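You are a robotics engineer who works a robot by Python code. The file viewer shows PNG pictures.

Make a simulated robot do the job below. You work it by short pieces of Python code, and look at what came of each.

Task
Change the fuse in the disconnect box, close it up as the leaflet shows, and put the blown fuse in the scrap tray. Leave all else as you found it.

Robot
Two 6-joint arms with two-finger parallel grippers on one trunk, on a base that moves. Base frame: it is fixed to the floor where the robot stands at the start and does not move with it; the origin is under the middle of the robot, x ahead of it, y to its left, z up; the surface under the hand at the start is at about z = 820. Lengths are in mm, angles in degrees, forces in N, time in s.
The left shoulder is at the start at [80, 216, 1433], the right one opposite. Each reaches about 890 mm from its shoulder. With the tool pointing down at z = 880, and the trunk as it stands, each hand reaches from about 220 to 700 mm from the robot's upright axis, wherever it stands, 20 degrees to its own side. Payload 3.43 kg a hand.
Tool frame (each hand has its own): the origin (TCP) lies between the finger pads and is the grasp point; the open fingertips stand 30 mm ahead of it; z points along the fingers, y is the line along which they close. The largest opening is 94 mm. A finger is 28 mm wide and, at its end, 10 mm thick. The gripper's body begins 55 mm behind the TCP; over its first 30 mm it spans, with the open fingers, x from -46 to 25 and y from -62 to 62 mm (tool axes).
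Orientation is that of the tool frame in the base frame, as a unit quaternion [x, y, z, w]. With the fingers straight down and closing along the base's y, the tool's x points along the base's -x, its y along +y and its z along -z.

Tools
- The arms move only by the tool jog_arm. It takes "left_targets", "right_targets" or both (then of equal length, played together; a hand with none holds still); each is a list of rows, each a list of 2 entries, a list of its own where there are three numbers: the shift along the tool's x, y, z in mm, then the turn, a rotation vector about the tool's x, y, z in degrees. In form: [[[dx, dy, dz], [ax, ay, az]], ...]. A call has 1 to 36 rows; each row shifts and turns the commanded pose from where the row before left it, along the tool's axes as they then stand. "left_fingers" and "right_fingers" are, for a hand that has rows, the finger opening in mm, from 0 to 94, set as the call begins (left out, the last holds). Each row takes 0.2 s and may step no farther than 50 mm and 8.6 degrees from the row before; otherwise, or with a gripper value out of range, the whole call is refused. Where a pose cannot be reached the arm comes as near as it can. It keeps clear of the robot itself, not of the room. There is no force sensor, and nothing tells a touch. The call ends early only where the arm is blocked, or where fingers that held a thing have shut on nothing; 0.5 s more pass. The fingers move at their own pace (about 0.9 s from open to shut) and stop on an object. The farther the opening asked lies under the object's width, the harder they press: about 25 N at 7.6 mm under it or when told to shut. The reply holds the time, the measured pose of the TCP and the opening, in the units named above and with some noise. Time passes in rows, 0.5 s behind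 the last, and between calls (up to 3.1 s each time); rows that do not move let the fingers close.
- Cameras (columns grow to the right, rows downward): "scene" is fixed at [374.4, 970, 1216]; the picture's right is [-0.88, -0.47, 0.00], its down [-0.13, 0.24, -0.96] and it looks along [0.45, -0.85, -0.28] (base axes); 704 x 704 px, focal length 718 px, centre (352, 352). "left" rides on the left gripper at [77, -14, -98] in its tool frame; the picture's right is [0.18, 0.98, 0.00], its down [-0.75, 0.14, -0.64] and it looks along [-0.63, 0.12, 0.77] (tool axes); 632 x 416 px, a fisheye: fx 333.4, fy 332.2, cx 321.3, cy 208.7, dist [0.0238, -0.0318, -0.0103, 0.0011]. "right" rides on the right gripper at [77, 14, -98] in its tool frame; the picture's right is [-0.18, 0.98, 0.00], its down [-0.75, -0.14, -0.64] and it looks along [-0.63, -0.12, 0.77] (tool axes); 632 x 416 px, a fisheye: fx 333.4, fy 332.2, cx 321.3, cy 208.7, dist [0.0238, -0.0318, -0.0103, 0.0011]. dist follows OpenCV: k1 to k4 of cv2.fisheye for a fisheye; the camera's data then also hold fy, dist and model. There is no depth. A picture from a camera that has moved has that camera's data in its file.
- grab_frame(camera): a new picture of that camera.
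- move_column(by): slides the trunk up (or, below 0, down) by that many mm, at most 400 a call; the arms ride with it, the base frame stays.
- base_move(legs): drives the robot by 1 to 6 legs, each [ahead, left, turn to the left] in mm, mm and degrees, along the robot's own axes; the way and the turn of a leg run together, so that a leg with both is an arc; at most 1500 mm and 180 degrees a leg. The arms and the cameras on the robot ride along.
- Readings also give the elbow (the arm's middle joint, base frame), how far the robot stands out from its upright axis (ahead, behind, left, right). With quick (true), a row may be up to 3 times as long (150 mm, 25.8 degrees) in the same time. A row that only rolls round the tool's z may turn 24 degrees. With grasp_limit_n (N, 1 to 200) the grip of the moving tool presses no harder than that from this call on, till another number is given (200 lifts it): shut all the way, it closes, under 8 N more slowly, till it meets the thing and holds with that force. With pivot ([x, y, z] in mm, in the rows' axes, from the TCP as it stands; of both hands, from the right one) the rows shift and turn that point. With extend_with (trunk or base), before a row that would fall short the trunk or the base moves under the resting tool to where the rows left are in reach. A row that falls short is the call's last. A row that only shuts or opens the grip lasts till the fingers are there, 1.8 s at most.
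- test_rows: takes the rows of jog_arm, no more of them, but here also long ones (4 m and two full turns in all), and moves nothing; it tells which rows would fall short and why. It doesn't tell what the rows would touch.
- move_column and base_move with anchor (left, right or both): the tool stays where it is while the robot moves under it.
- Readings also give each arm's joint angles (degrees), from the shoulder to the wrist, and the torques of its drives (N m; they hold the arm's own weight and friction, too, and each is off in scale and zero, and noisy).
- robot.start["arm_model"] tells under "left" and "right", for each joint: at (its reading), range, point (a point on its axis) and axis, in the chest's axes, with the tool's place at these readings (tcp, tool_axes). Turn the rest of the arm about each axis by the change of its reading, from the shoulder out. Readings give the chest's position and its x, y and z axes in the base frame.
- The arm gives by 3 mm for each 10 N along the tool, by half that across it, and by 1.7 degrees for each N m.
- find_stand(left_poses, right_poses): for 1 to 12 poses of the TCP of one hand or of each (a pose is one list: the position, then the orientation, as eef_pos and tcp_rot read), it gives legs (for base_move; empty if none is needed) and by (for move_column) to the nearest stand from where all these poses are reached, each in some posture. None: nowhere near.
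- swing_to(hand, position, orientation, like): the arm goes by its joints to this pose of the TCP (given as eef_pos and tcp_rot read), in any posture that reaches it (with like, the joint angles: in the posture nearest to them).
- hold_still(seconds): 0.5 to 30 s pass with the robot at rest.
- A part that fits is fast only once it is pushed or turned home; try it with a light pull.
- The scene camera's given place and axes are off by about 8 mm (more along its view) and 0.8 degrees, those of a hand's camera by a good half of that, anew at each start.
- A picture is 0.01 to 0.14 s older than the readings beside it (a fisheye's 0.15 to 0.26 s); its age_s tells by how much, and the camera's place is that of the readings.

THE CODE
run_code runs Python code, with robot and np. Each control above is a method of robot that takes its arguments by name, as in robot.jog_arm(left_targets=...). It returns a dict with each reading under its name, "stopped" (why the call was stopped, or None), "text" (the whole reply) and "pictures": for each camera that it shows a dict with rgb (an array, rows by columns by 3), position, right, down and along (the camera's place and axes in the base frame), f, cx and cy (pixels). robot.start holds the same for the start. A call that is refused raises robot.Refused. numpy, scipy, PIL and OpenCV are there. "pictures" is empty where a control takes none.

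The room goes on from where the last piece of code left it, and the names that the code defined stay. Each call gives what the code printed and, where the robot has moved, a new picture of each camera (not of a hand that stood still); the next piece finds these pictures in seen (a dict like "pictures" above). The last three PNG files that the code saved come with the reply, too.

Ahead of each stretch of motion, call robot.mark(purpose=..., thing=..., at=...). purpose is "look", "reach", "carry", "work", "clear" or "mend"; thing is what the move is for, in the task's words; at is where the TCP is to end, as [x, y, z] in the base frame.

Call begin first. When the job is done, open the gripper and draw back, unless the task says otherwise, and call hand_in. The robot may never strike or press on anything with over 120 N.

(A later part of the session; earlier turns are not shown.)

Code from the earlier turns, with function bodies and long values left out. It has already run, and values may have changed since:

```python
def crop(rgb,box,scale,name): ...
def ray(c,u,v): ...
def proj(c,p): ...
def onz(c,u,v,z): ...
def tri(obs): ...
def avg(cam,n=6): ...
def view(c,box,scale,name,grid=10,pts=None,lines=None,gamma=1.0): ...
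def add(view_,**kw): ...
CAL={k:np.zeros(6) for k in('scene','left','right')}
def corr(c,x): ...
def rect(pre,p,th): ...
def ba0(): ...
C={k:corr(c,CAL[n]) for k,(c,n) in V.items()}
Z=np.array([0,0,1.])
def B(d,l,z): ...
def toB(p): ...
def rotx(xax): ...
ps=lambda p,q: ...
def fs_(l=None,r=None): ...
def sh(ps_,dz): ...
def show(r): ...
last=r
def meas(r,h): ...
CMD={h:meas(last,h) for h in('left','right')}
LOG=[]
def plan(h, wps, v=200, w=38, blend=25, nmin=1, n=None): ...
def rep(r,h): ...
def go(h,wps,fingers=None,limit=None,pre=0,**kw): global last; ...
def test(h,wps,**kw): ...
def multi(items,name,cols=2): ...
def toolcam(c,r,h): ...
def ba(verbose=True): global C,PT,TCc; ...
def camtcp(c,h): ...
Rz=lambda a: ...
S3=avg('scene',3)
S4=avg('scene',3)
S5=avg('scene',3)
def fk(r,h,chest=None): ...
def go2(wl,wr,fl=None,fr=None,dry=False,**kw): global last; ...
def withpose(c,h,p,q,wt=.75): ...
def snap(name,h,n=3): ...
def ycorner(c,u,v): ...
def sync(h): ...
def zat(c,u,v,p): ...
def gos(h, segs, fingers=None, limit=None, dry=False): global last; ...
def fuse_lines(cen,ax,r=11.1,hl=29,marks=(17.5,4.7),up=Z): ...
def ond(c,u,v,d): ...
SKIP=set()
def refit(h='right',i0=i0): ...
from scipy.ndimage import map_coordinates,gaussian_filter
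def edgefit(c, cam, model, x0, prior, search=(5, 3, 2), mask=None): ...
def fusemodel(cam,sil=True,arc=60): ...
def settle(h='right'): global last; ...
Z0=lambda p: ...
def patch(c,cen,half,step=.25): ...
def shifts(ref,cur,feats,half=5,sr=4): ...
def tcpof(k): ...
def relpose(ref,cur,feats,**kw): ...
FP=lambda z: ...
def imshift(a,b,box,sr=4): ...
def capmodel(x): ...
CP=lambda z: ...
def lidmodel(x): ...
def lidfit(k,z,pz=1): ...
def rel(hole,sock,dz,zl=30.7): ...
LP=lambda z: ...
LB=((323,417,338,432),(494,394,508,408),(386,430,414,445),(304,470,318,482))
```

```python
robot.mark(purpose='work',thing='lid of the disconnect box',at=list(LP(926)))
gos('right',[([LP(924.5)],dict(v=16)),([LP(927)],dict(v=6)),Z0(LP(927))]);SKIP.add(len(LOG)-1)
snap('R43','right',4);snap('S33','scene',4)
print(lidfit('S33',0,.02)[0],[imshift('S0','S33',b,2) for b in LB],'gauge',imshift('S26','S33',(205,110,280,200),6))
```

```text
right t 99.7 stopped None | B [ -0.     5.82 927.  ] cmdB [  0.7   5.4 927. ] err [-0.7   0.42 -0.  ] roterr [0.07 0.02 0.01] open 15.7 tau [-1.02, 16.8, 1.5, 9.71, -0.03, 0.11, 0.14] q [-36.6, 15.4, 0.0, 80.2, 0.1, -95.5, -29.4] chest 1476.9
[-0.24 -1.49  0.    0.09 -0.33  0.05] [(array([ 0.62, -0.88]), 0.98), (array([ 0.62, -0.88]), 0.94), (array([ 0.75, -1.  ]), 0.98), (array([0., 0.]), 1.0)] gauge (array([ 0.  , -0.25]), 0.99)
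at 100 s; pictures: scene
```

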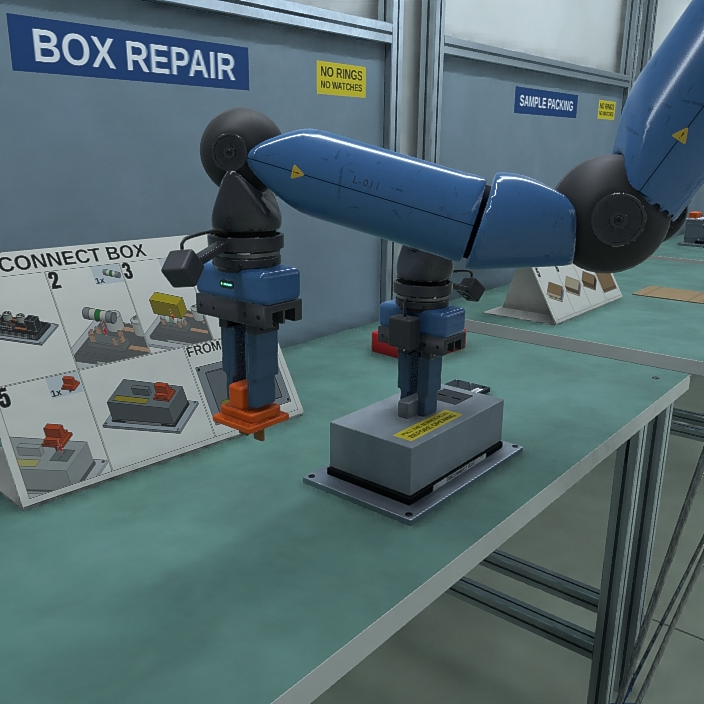

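```python
robot.mark(purpose='carry',thing='lid of the disconnect box',at=list(LP(926)))
gos('right',[([B(1.4,5.7,923.5)],dict(v=10))]);SKIP.add(len(LOG)-1)
robot.mark(purpose='clear',thing='lid of the disconnect box',at=list(B(-25,-320,990)))
go('right',None,fingers=40)
snap('S34','scene',4);snap('R44','right',3)
print(lidfit('S34',0,.02)[0],[imshift('S0','S34',b,2) for b in LB])
wr=[B(1.4,5.7,975),B(-10,-100,990),B(-25,-330,990)];wl=[B(2.6,-67.3,1003),B(2.6,-67.3,977)]
n=max(len(plan('left',wl,blend=15)[0]),len(plan('right',wr,blend=15)[0]))
pl=np.cumsum([CMD['left'][1].apply(r_[0]) for r_ in plan('left',wl,n=n,blend=15)[0]],0)+CMD['left'][0];pr_=np.cumsum([CMD['right'][1].apply(r_[0]) for r_ in plan('right',wr,n=n,blend=15)[0]],0)+CMD['right'][0]
for a,b in zip(pl,pr_):print(toB(a),toB(b),np.linalg.norm((a-b)[:2]).round())
t=go2(wl,wr,dry=True,blend=15)
```

```text
right t 100.3 stopped None | B [  1.3    6.92 926.1 ] cmdB [  1.4   5.7 923.5] err [-0.1   1.22  2.6 ] roterr [0.07 0.02 0.01] open 15.7 tau [-1.26, 14.84, 1.28, 7.68, -0.03, 0.42, 0.03] q [-36.6, 15.6, 0.0, 79.6, 0.1, -95.1, -29.5] chest 1477.9
right t 101.1 stopped None | B [  3.14   5.47 926.5 ] cmdB [  1.4   5.7 923.5] err [ 1.74 -0.23  3.  ] roterr [ 0.06 -0.14  0.01] open 39.2 tau [-1.71, 11.14, 1.36, 7.27, 0.37, -0.28, 0.18] q [-36.5, 15.8, 0.0, 79.5, 0.0, -95.1, -29.6] chest 1478.3
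[-1.52  0.75 -0.   -0.09 -0.45  0.09] [(array([0.5 , 0.12]), 0.98), (array([0.25, 0.25]), 0.98), (array([0.25, 0.12]), 0.97), (array([0., 0.]), 1.0)]
[  28.76  240.44 1002.05] [  1.4    5.7  939.82] 236.0
[  26.42  212.94 1002.13] [  1.12   3.13 970.19] 211.0
[  23.67  180.59 1002.23] [ -2.5  -30.44 980.13] 213.0
[  20.92  148.24 1002.33] [ -6.35 -66.16 985.2 ] 216.0
[  18.17  115.88 1002.43] [ -10.01 -101.97  989.6 ] 220.0
[  15.42   83.53 1002.53] [ -12.49 -138.15  990.  ] 223.0
[  12.67   51.18 1002.63] [ -14.85 -174.35  990.  ] 227.0
[   9.92   18.83 1002.73] [ -17.21 -210.54  990.  ] 231.0
[   7.17  -13.52 1002.83] [ -19.57 -246.74  990.  ] 235.0
[   4.42  -45.88 1002.93] [ -21.93 -282.94  990.  ] 239.0
[  2.61 -67.21 991.61] [ -23.94 -313.71  990.  ] 248.0
[  2.6 -67.3 977. ] [ -25. -330.  990.] 264.0
12 every row is in reach
at 101 s; pictures: scene, right
```

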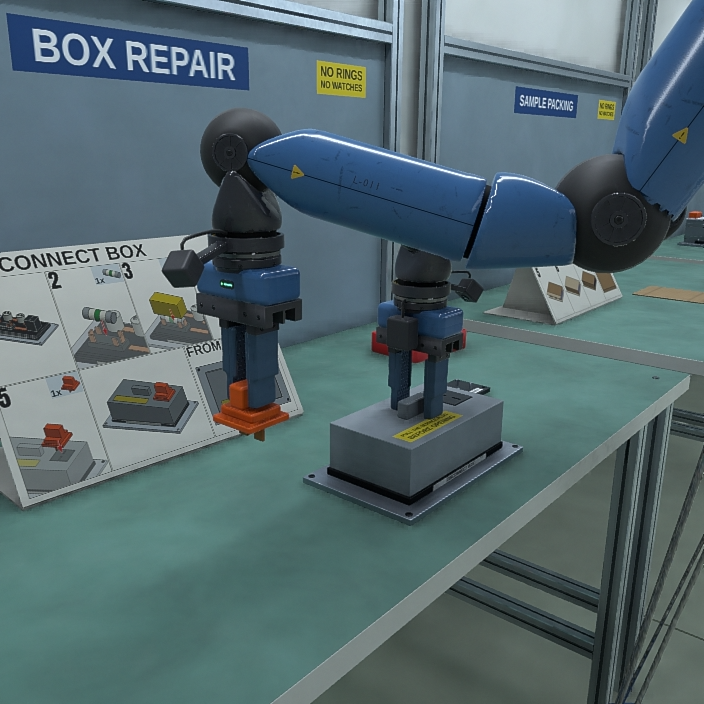

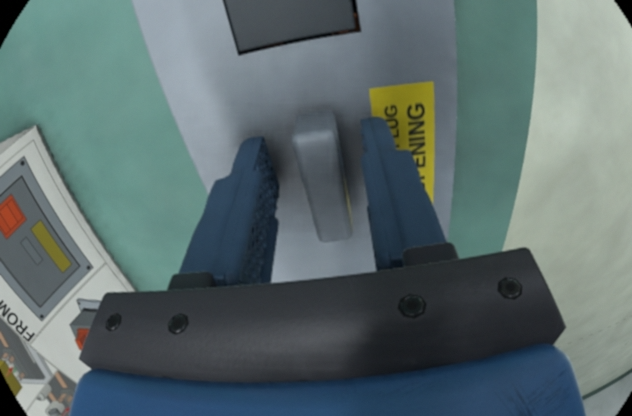

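```python
robot.mark(purpose='carry',thing='service plug',at=list(B(1.4,-67.3,946.5)))
go2(wl,wr,blend=15)
settle('left')
snap('L9','left',5);snap('S35','scene',5)
print('plug in hand',imshift('L4','L9',(283,85,385,120)),imshift('L5','L9',(283,85,385,120)),imshift('L4','L9',(318,205,340,222)))
multi([(C['L4'],(200,0,480,200),2.6,dict(grid=20)),(C['L9'],(200,0,480,200),2.6,dict(grid=20))],'a.png')
multi([(C['S5'],(410,320,490,410),9),(C['S35'],(410,320,490,410),9)],'b.png')
```

```text
left t 104.0 stopped None | B [  1.31 -67.79 976.7 ] cmdB [  2.6 -67.3 977. ] err [-1.29 -0.49 -0.3 ] roterr [-0.16  0.02 -0.  ] open 19.3 tau [0.02, 10.05, -1.06, 6.77, 0.06, 0.06, -0.09] q [-34.4, 8.4, 0.0, 98.5, 0.1, -106.9, -79.2] chest 1478.4
right t 104.0 stopped None | B [ -24.89 -329.    990.5 ] cmdB [ -25. -330.  990.] err [0.11 1.   0.5 ] roterr [0.07 0.02 0.01] open 39.7 tau [-1.99, 3.22, 1.54, 8.79, -0.16, 0.17, 0.16] q [7.8, -23.0, 0.0, 131.4, 0.3, -108.4, -73.7] chest 1478.4
left t 104.5 stopped None | B [  1.25 -68.   977.  ] cmdB [  2.6 -67.3 977. ] err [-1.35 -0.7   0.  ] roterr [-0.16  0.02 -0.  ] open 19.3 tau [-0.36, 10.99, -1.05, 6.59, 0.01, 0.08, -0.06] q [-34.3, 8.4, 0.0, 98.6, 0.1, -106.9, -79.3] chest 1478.3
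plug in hand (array([0.38, 0.12]), 0.86) (array([4.  , 0.75]), 0.89) (array([0., 0.]), 1.0)
at 104 s; pictures: scene, right, left, a.png, b.png
```

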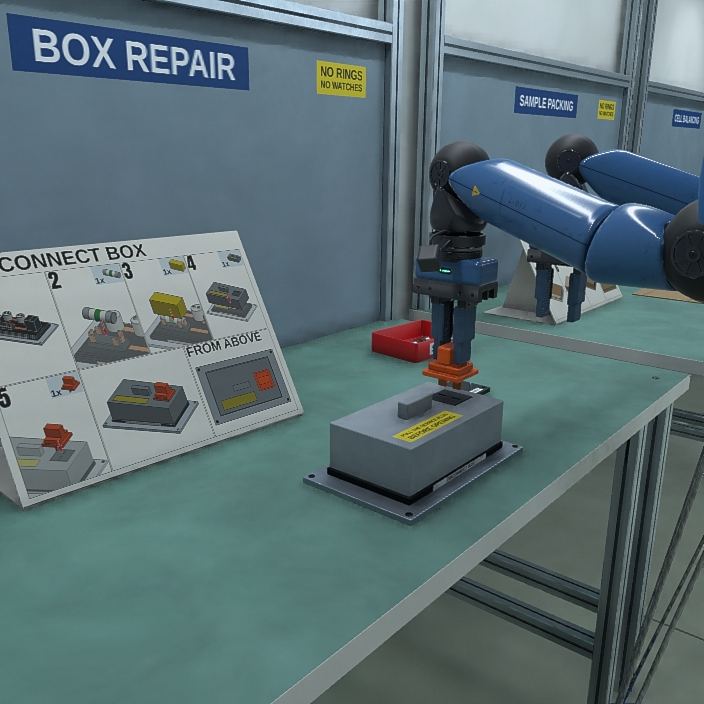

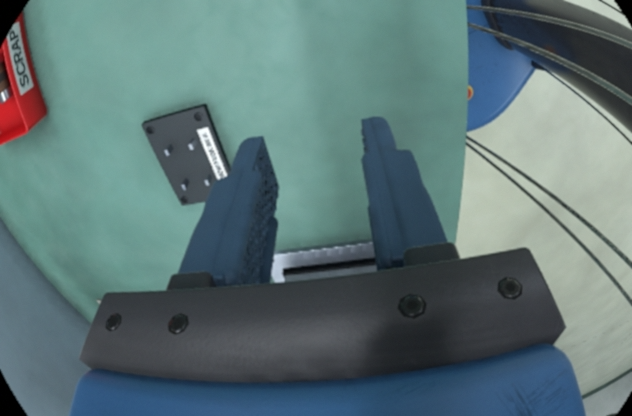

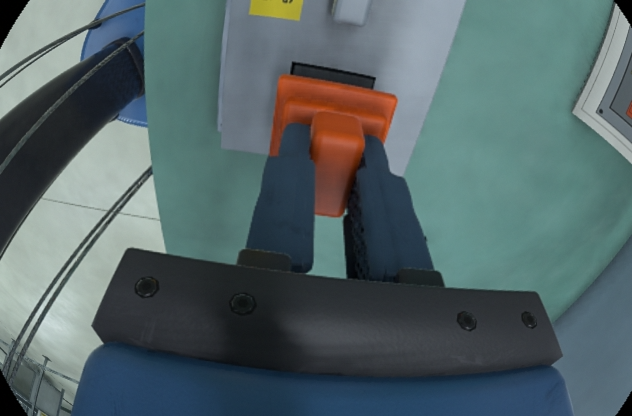

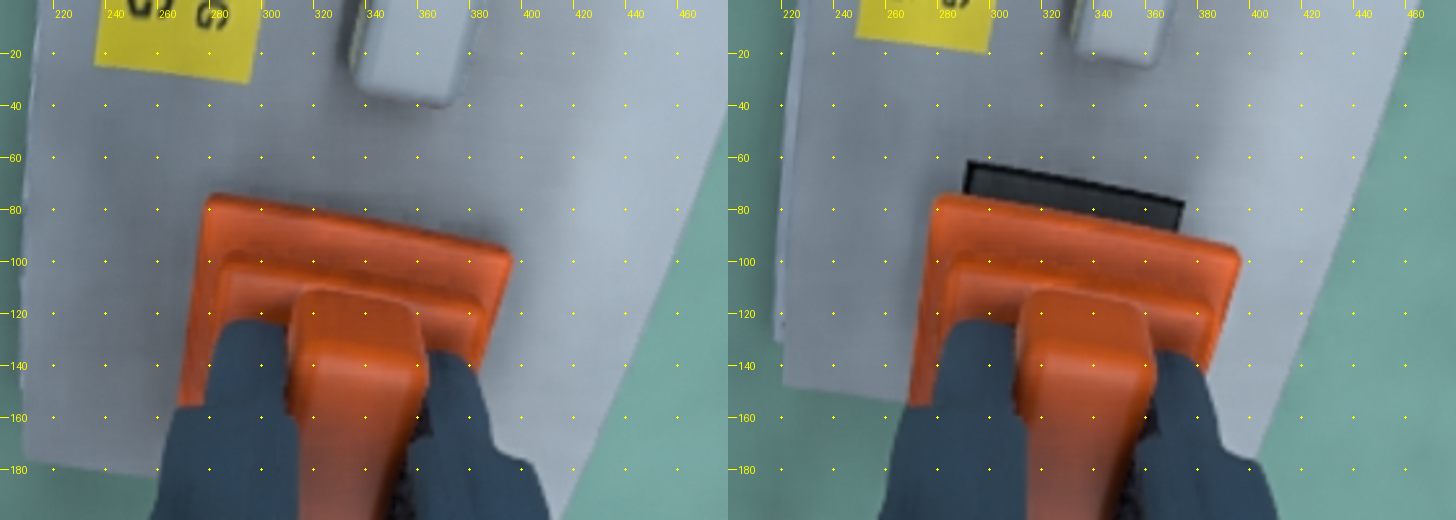

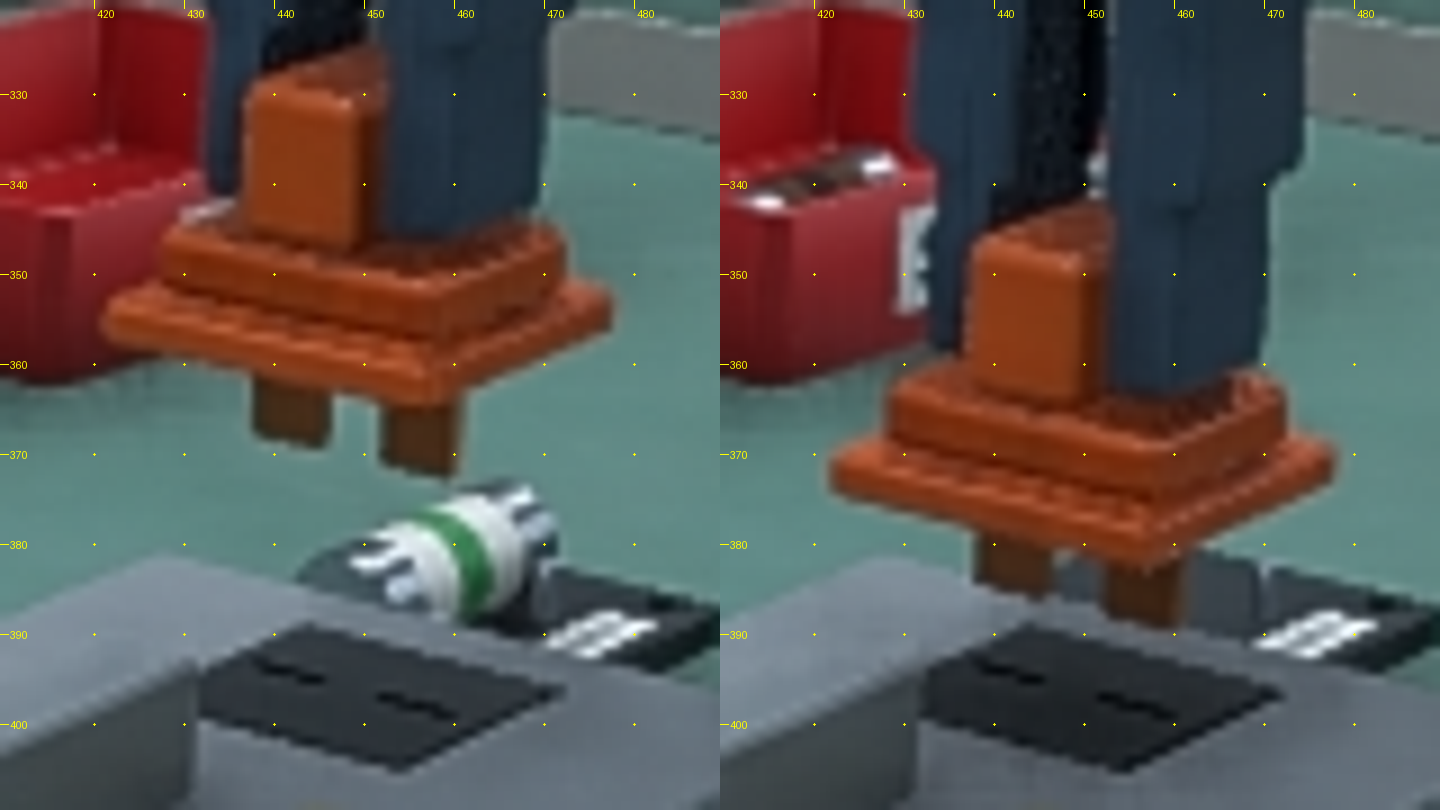

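```python
print('lid now',lidfit('S35',0,.02)[0],[imshift('S5','S35',b,2) for b in LB])
FPL=[(235.5,24.5,894.7),(295,31.5,894.7),(208.5,176,894.5),(590,124,820.5)]
dv=relpose('L4','L9',FPL,half=4)
def plugscene(k,dz):
    p=B(-9,-47,930);u0=proj(C['S4'],p)[0];u1=proj(C['S4'],p+dz*Z)[0];n=np.round(u1-u0).astype(int)
    C['_t']=dict(C[k]);C['_t']['rgb']=np.roll(C[k]['rgb'],(-n[1],-n[0]),(0,1));s_,sc_=imshift('S4','_t',(432,364,468,394))
    q=onz(C['S4'],*(u0+n+s_),930+dz);return toB(q)-toB(p),s_+n-(u1-u0),sc_
for dz in(29.5,30.1,30.7):print(plugscene('S35',dz))
```

```text
lid now [-1.47  0.67 -0.   -0.08 -0.38  0.19] [(array([0.38, 0.25]), 0.99), (array([0.25, 0.38]), 0.99), (array([0.25, 0.12]), 0.97), (array([0., 0.]), 1.0)]
   (235.5, 24.5) [-48.14 -19.94 894.7 ] [-0.75  0.75] 0.99
   (295, 31.5) [-21.94 -19.9  894.7 ] [-1.    0.75] 0.99
   (208.5, 176) [ -58.57 -103.92  894.5 ] [-0.75  0.  ] 0.95
   (590, 124) [239.88 -33.15 820.5 ] [-0.25  0.  ] 0.98
ref tcp [  1.42 -67.32 946.57] cur (vision) [  1.69 -68.4  976.34] diff [ 0.26 -1.08 29.77] rot diff [-0.03 -0.07  0.04]
(array([-0.81,  0.2 , 29.5 ]), array([0.46, 0.15]), 0.96)
(array([-1.89,  1.99, 30.1 ]), array([0.44, 0.61]), 0.96)
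(array([-2.98,  3.77, 30.7 ]), array([0.42, 1.06]), 0.96)
at 104 s; pictures: none, as the robot has not moved
```

```python
PP=lambda z:B(2.8,-66.55,z)
gos('left',[([PP(974),PP(961)],dict(v=20,blend=1)),Z0(PP(961))])
snap('L10','left',4);snap('S36','scene',4)
dv=relpose('L4','L10',FPL,half=4);print(plugscene('S36',dv[2]),imshift('L4','L10',(318,205,340,222)))
multi([(C['L10'],(200,0,480,230),2.6,dict(grid=20)),(C['S36'],(410,335,490,415),8)],'b.png')
```

```text
left t 105.9 stopped None | B [  0.27 -67.7  964.  ] cmdB [  2.8  -66.55 961.  ] err [-2.53 -1.15  3.  ] roterr [-0.16  0.02 -0.  ] open 19.3 tau [0.05, 8.86, -1.22, 4.89, -0.12, 0.44, -0.02] q [-34.1, 8.2, 0.0, 96.3, 0.2, -104.5, -79.5] chest 1478.0
   (235.5, 24.5) [-48.14 -19.94 894.7 ] [-1.75 -0.5 ] 1.0
   (295, 31.5) [-21.94 -19.9  894.7 ] [-1.75 -0.25] 0.99
   (208.5, 176) [ -58.57 -103.92  894.5 ] [-1.5  -0.75] 0.97
   (590, 124) [239.88 -33.15 820.5 ] [-1.25 -0.75] 0.98
ref tcp [  1.42 -67.32 946.57] cur (vision) [  2.23 -66.86 963.02] diff [ 0.81  0.46 16.45] rot diff [-0.05 -0.05 -0.03]
(array([-0.8 ,  1.76, 16.45]), array([-0.2 ,  0.43]), 0.97) (array([0., 0.]), 1.0)
at 106 s; pictures: scene, left, b.png
```

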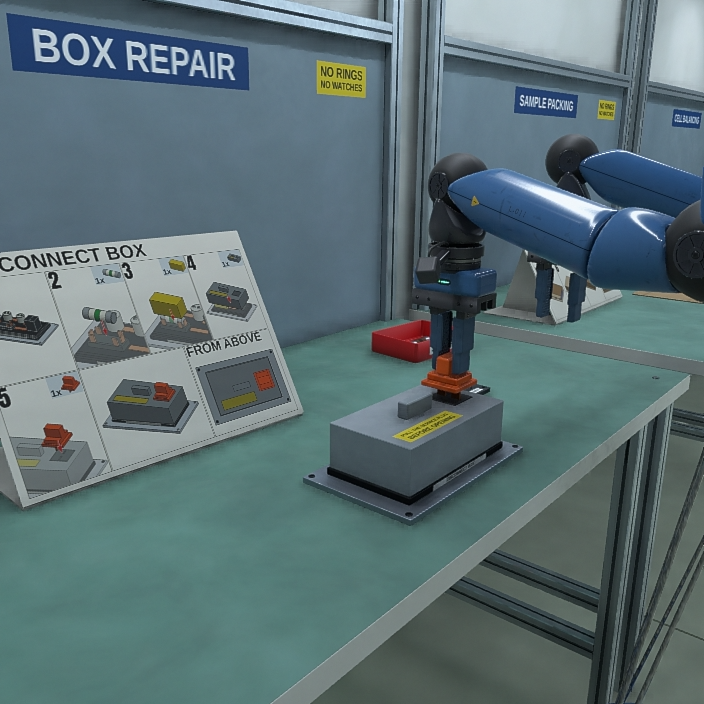

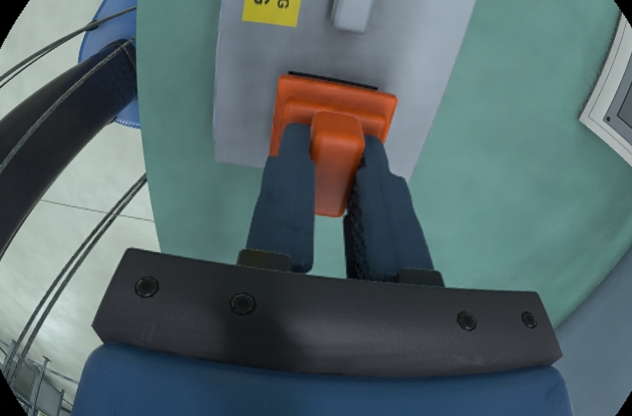

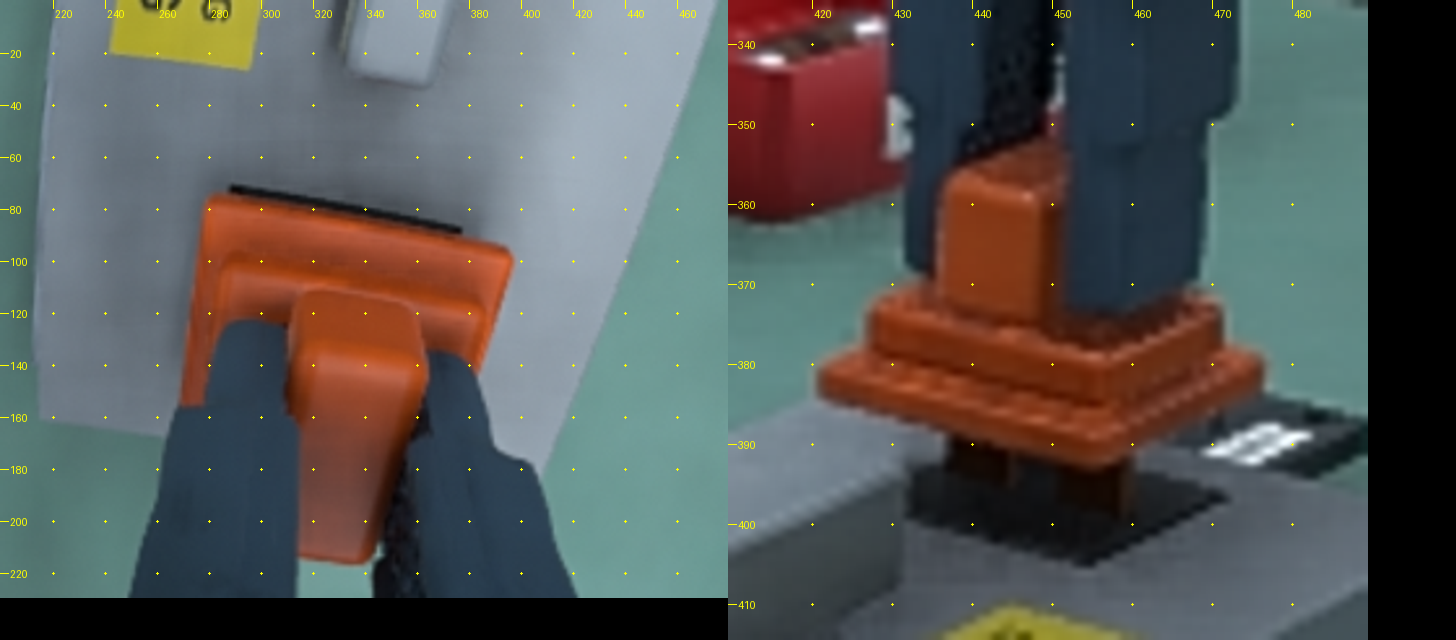

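```python
def prof(k,axis,fixed,rng,z=894.7,col=None):
    t=np.arange(rng[0],rng[1],.05);out=[]
    im=C[k]['rgb'].astype(float);im=im.mean(2) if col is None else (im[...,0]+im[...,1])/2-im[...,2]
    for f_ in fixed:
        P=np.array([B(f_,x,z) if axis=='l' else B(x,f_,z) for x in t]);uv=proj(C[k],P);out.append(map_coordinates(im,[uv[:,1],uv[:,0]],order=3,mode='nearest'))
    return t,np.mean(out,0)
def edges(t,y):
    g=np.gradient(gaussian_filter(y,3));return round(t[g.argmin()],2),round(t[g.argmax()],2)
for k in('R1','R2','R3','R40','R42','R44','L4','L5','L9','L10'):
    print(k,'tcp',toB(tcpof(k)[0]),'gap l',edges(*prof(k,'l',np.linspace(-15,18,12),(-49,-39))),'label l',edges(*prof(k,'l',np.linspace(-45,-26,10),(-24,-15),col=1))[1],'label d',edges(*prof(k,'d',np.linspace(-18,-15,5),(-26,-18),col=1))[0],
      'gap d',(edges(*prof(k,'d',np.linspace(-48.5,-46,5),(19,30))),edges(*prof(k,'d',np.linspace(-48.5,-46,5),(-26,-16)))))
multi([(C['S35'],(430,378,470,405),18,dict(gamma=.5,grid=5)),(C['S36'],(430,378,470,405),18,dict(gamma=.5,grid=5))],'b.png')
```

```text
R1 tcp [  1.86   8.68 968.85] gap l (np.float64(-44.65), np.float64(-43.45)) label l -19.9 label d -21.35 gap d ((np.float64(23.9), np.float64(25.25)), (np.float64(-21.3), np.float64(-20.15)))
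R2 tcp [  2.03   8.14 925.61] gap l (np.float64(-42.8), np.float64(-41.7)) label l -19.0 label d -22.0 gap d ((np.float64(21.95), np.float64(23.0)), (np.float64(-22.0), np.float64(-21.0)))
R3 tcp [  1.46   8.43 925.42] gap l (np.float64(-42.4), np.float64(-41.25)) label l -17.95 label d -21.7 gap d ((np.float64(22.95), np.float64(24.55)), (np.float64(-21.85), np.float64(-20.8)))
R40 tcp [  2.11   5.98 926.1 ] gap l (np.float64(-44.15), np.float64(-42.85)) label l -19.5 label d -21.0 gap d ((np.float64(24.25), np.float64(25.5)), (np.float64(-21.0), np.float64(-20.0)))
R42 tcp [  0.58   5.86 925.98] gap l (np.float64(-44.0), np.float64(-42.95)) label l -19.55 label d -22.45 gap d ((np.float64(22.9), np.float64(23.95)), (np.float64(-22.45), np.float64(-21.3)))
R44 tcp [  3.14   5.84 926.51] gap l (np.float64(-44.5), np.float64(-43.2)) label l -19.65 label d -22.35 gap d ((np.float64(23.3), np.float64(24.3)), (np.float64(-22.35), np.float64(-20.75)))
L4 tcp [  1.42 -67.32 946.57] gap l (np.float64(-42.55), np.float64(-40.2)) label l -19.95 label d -21.85 gap d ((np.float64(29.05), np.float64(29.8)), (np.float64(-17.6), np.float64(-25.55)))
L5 tcp [  3.39 -67.1  999.08] gap l (np.float64(-44.75), np.float64(-43.3)) label l -20.0 label d -21.2 gap d ((np.float64(23.65), np.float64(25.1)), (np.float64(-21.55), np.float64(-20.05)))
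L9 tcp [  0.95 -67.69 976.89] gap l (np.float64(-44.15), np.float64(-42.55)) label l -19.35 label d -22.75 gap d ((np.float64(22.4), np.float64(23.6)), (np.float64(-23.0), np.float64(-21.4)))
L10 tcp [  0.61 -67.23 963.39] gap l (np.float64(-45.2), np.float64(-43.5)) label l -20.4 label d -23.55 gap d ((np.float64(19.6), np.float64(21.75)), (np.float64(-21.1), np.float64(-25.7)))
at 106 s; pictures: b.png
```

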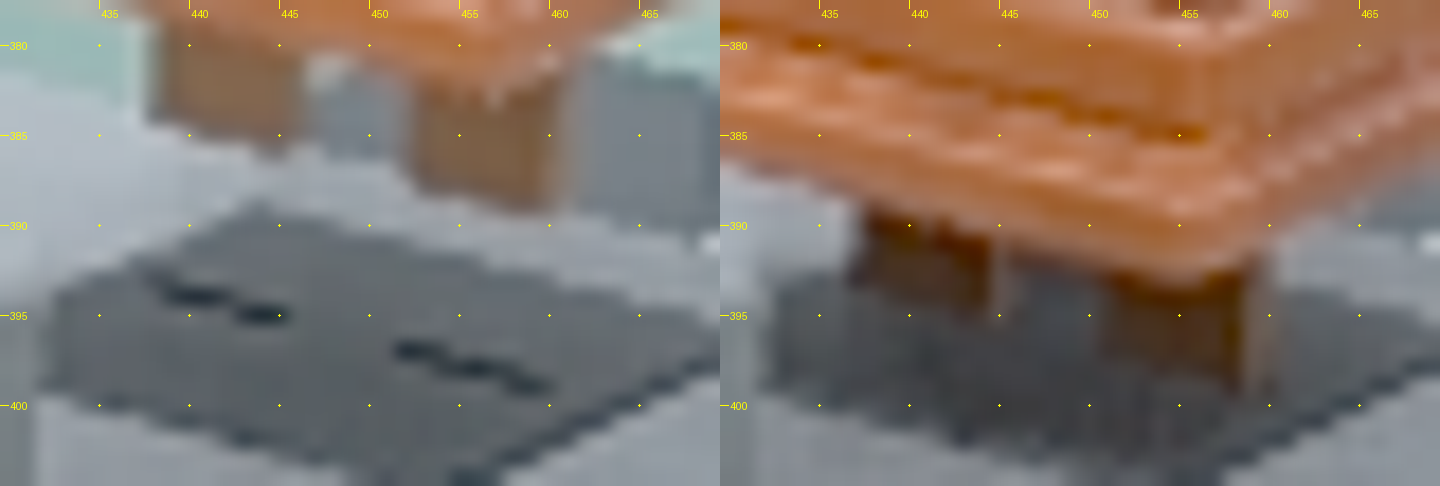

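```python
robot.mark(purpose='work',thing='service plug',at=list(B(1.4,-67.3,946.5)))
PP=lambda z:B(2.25,-67.6,z)
gos('left',[([PP(961)],dict(v=2.5)),Z0(PP(961))])
snap('L11','left',4);snap('S37','scene',4)
dv=relpose('L4','L11',FPL,half=4);print(plugscene('S37',dv[2]),imshift('L4','L11',(318,205,340,222)),imshift('L10','L11',(235,8,305,35)),imshift('S36','S37',(425,350,475,392)))
```

```text
left t 107.0 stopped None | B [  0.62 -67.42 961.2 ] cmdB [  2.25 -67.6  961.  ] err [-1.63  0.18  0.2 ] roterr [0.02 0.16 0.  ] open 19.3 tau [-0.74, 10.62, -1.2, 6.53, 0.63, 0.35, -0.03] q [-34.5, 8.1, 0.0, 96.2, -0.2, -104.3, -79.2] chest 1476.7
   (235.5, 24.5) [-48.14 -19.94 894.7 ] [-1.25  0.75] 0.99
   (295, 31.5) [-21.94 -19.9  894.7 ] [-1.25  1.  ] 1.0
   (208.5, 176) [ -58.57 -103.92  894.5 ] [-1.   0.5] 0.96
   (590, 124) [239.88 -33.15 820.5 ] [-1.25  0.5 ] 0.96
ref tcp [  1.42 -67.32 946.57] cur (vision) [  1.83 -67.81 960.91] diff [ 0.41 -0.49 14.34] rot diff [ 0.16  0.03 -0.03]
(array([-0.75,  0.61, 14.34]), array([0.25, 0.22]), 0.97) (array([0., 0.]), 1.0) (array([ 0.88, -0.88]), 1.0) (array([0.25, 1.12]), 0.95)
at 107 s; pictures: scene
```

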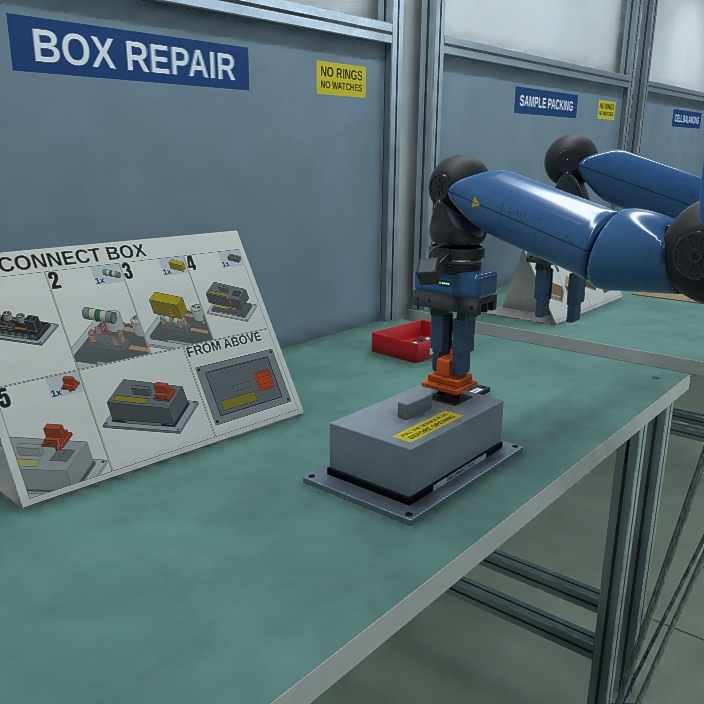

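```python
PP=lambda z:B(2.45,-67.1,z)
gos('left',[([PP(959),PP(949)],dict(v=22,blend=1))])
if last['left_eef_pos'][2]<955:
    gos('left',[([PP(937)],dict(v=22)),Z0(PP(937))])
snap('L12','left',4);snap('S38','scene',4)
dv=relpose('L4','L12',FPL,half=4);print(imshift('S4','S38',(432,364,468,394)),imshift('S4','S38',(440,392,478,407)),imshift('L4','L12',(318,205,340,222)))
multi([(C['S4'],(410,335,490,415),9),(C['S38'],(410,335,490,415),9)],'b.png')
```

```text
left t 108.1 stopped None | B [  0.77 -67.19 952.6 ] cmdB [  2.45 -67.1  949.  ] err [-1.68 -0.09  3.6 ] roterr [-0.07  0.09 -0.25] open 19.3 tau [-0.47, 8.38, -1.17, 4.24, 0.17, 0.58, 0.03] q [-34.3, 8.0, 0.0, 94.7, 0.0, -102.7, -79.5] chest 1478.6
left t 109.1 stopped None | B [  1.31 -66.36 946.9 ] cmdB [  2.45 -67.1  937.  ] err [-1.14  0.74  9.9 ] roterr [-0.16  0.02 -0.25] open 19.3 tau [-0.62, 4.42, -1.23, 0.96, 0.45, 1.06, 0.01] q [-34.2, 8.0, 0.0, 93.5, 0.0, -101.5, -79.5] chest 1478.1
   (235.5, 24.5) [-48.14 -19.94 894.7 ] [-0.25  1.5 ] 1.0
   (295, 31.5) [-21.94 -19.9  894.7 ] [-0.25  1.5 ] 1.0
   (208.5, 176) [ -58.57 -103.92  894.5 ] [-0.25  1.  ] 0.94
   (590, 124) [239.88 -33.15 820.5 ] [0.25 0.5 ] 0.99
ref tcp [  1.42 -67.32 946.57] cur (vision) [  1.71 -67.55 946.15] diff [ 0.29 -0.23 -0.42] rot diff [-0.01 -0.1  -0.13]
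(array([0.12, 0.25]), 0.98) (array([0.12, 0.25]), 0.95) (array([0., 0.]), 1.0)
at 109 s; pictures: scene, left, b.png
```

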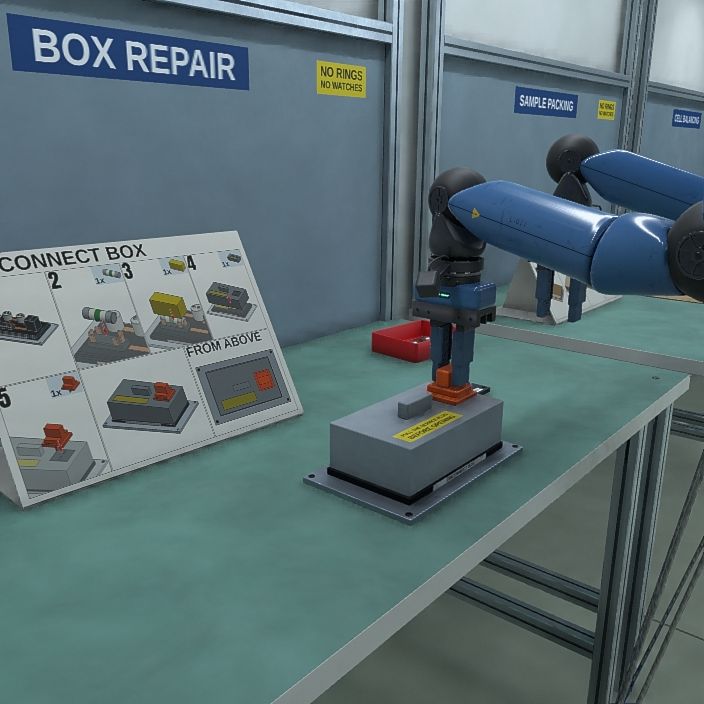

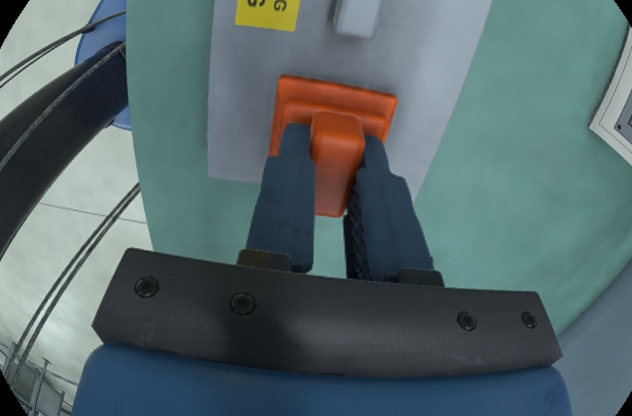

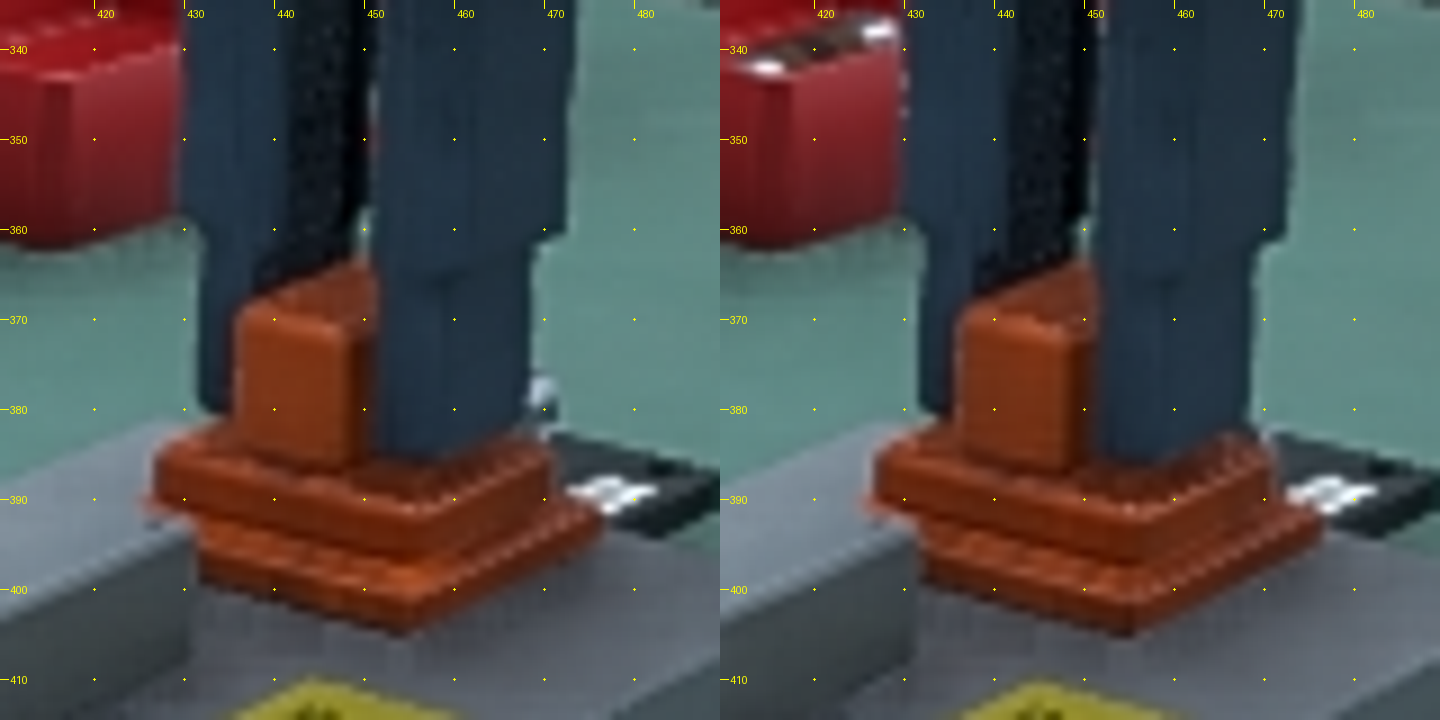

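```python
gos('left',[([PP(946)],dict(v=12)),([PP(948.8)],dict(v=6)),Z0(PP(948.8))])
snap('L13','left',4);snap('S39','scene',4)
print(imshift('S38','S39',(432,364,468,394)),imshift('S4','S39',(432,364,468,394)),imshift('L12','L13',(235,8,305,35)),last['chest axes'][2])
```

```text
left t 111.2 stopped None | B [  1.29 -66.26 946.9 ] cmdB [  2.45 -67.1  948.8 ] err [-1.16  0.84 -1.9 ] roterr [-0.23  0.11 -0.25] open 19.2 tau [0.13, 13.07, -1.19, 9.07, -0.14, 0.15, 0.04] q [-34.3, 7.7, 0.0, 94.1, 0.1, -101.7, -79.5] chest 1477.8
(array([0., 0.]), 1.0) (array([0.12, 0.25]), 0.98) (array([0., 0.]), 1.0) [0.0006, 0.0, 1.0]
at 111 s; pictures: scene
```

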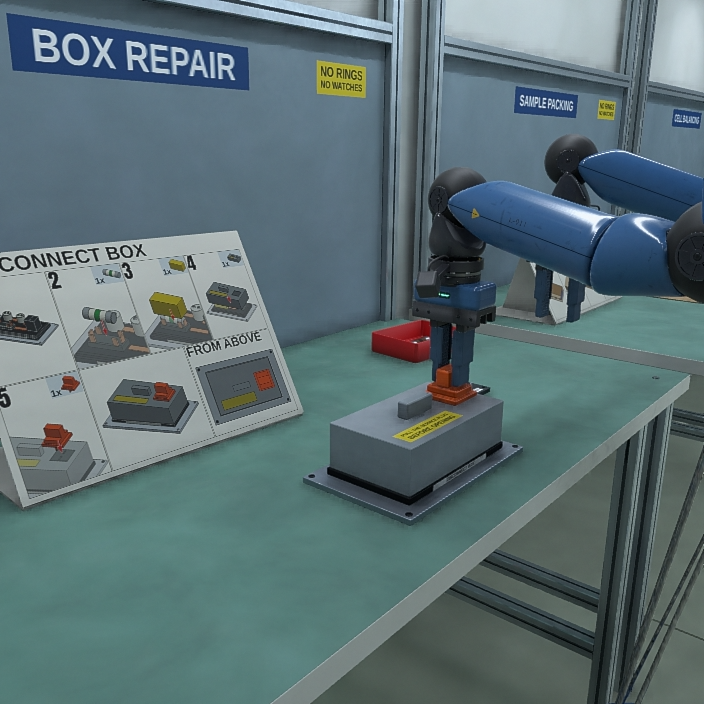

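```python
robot.mark(purpose='clear',thing='service plug',at=list(B(-130,60,1008)))
go('left',None,fingers=60)
gos('left',[([PP(1003),B(-130,60,1008)],dict(v=170,blend=22))])
snap('S40','scene',6);snap('R45','right',3);snap('L14','left',3)
print('plug',imshift('S0','S40',(432,360,461,404)),'lid',[imshift('S0','S40',b,2) for b in LB],'tray',imshift('S0','S40',(368,344,468,366)),'leaflet',imshift('S0','S40',(150,300,305,430)))
view(C['S40'],(295,305,535,535),5,'b.png',grid=0)
```

```text
left t 112.4 stopped None | B [  0.68 -67.72 949.4 ] cmdB [  2.45 -67.1  948.8 ] err [-1.77 -0.62  0.6 ] roterr [ 0.25  0.06 -0.25] open 59.7 tau [-0.25, 10.01, -1.14, 6.21, 0.03, 0.11, -0.05] q [-34.4, 7.9, 0.0, 94.3, -0.2, -102.2, -79.5] chest 1478.0
left t 114.6 stopped None | B [-133.76   59.6  1009.5 ] cmdB [-130.   60. 1008.] err [-3.76 -0.4   1.5 ] roterr [ 0.09  0.07 -0.25] open 59.7 tau [-0.67, 4.2, -1.06, 5.88, -0.04, 0.13, 0.02] q [-12.4, -11.1, 0.0, 125.8, -0.1, -114.5, -101.5] chest 1477.1
plug (array([-0.62,  0.12]), 0.9) lid [(array([0.38, 0.25]), 0.99), (array([0.25, 0.25]), 0.99), (array([0.25, 0.12]), 0.98), (array([0., 0.]), 1.0)] tray (array([-0.12,  0.  ]), 0.88) leaflet (array([0., 0.]), 1.0)
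at 115 s; pictures: scene, left, b.png
```

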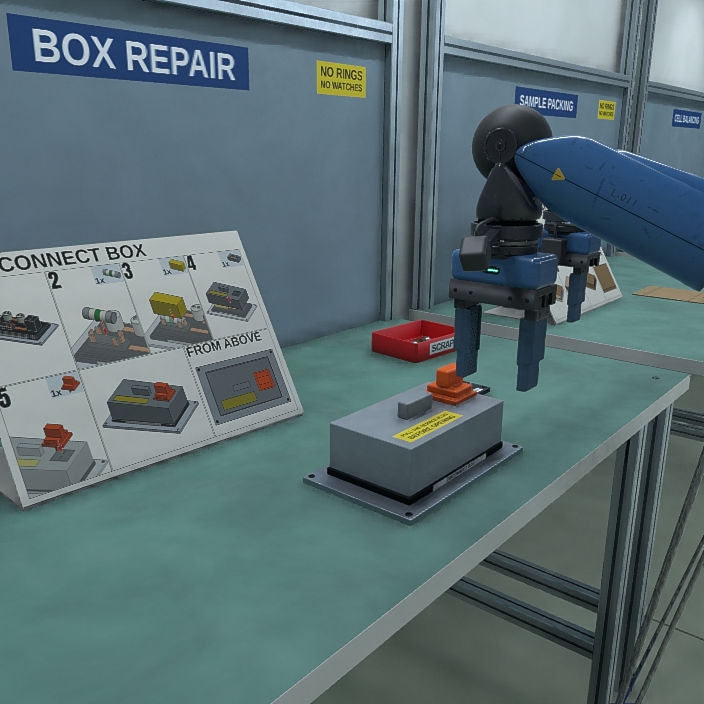

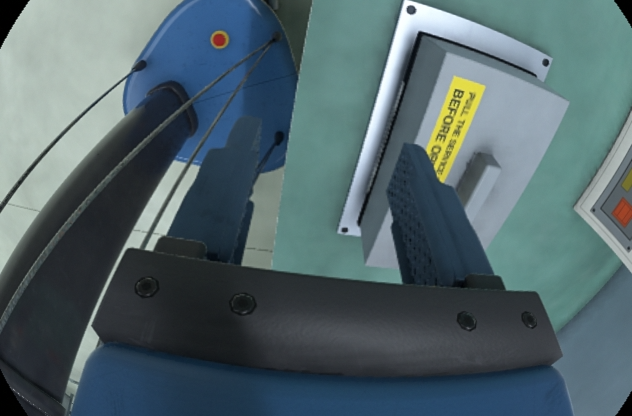

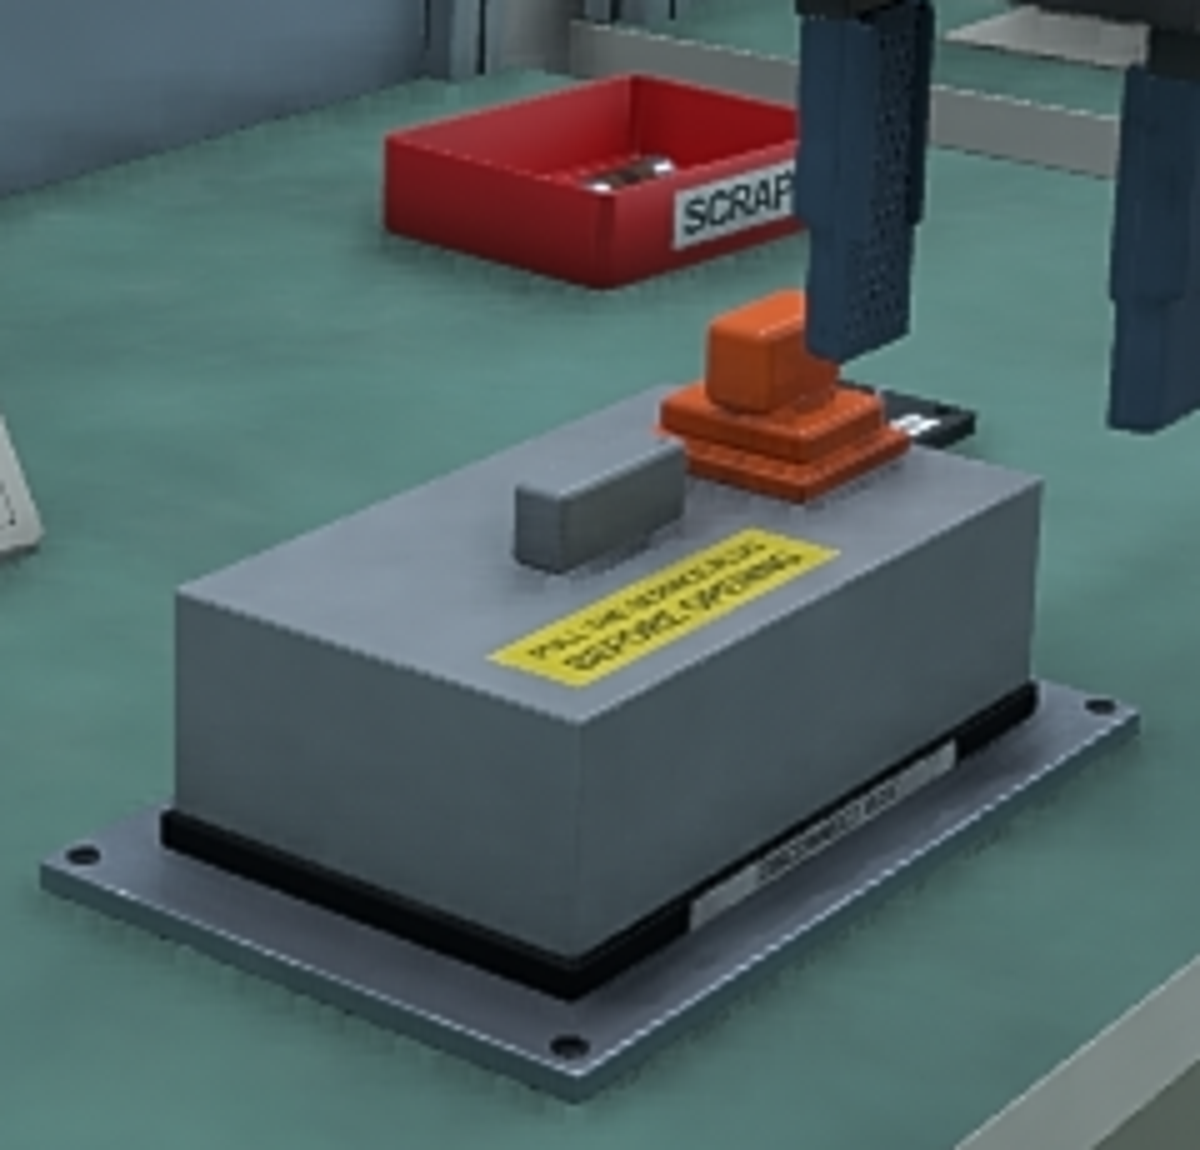

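```python
print(imshift('S0','S40',(434,384,468,406)),imshift('S0','S40',(432,364,452,388)),toB(last['left_eef_pos']),toB(last['right_eef_pos']),last['left_opening'],last['right_opening'])
```

```text
(array([-0.25,  0.12]), 0.96) (array([-0.12,  0.25]), 0.99) [-133.76   59.6  1009.5 ] [ -24.71 -329.88  989.9 ] 59.7 39.7
at 115 s; pictures: none, as the robot has not moved
```

Request:
hand_in()

```text
Handed in.
```

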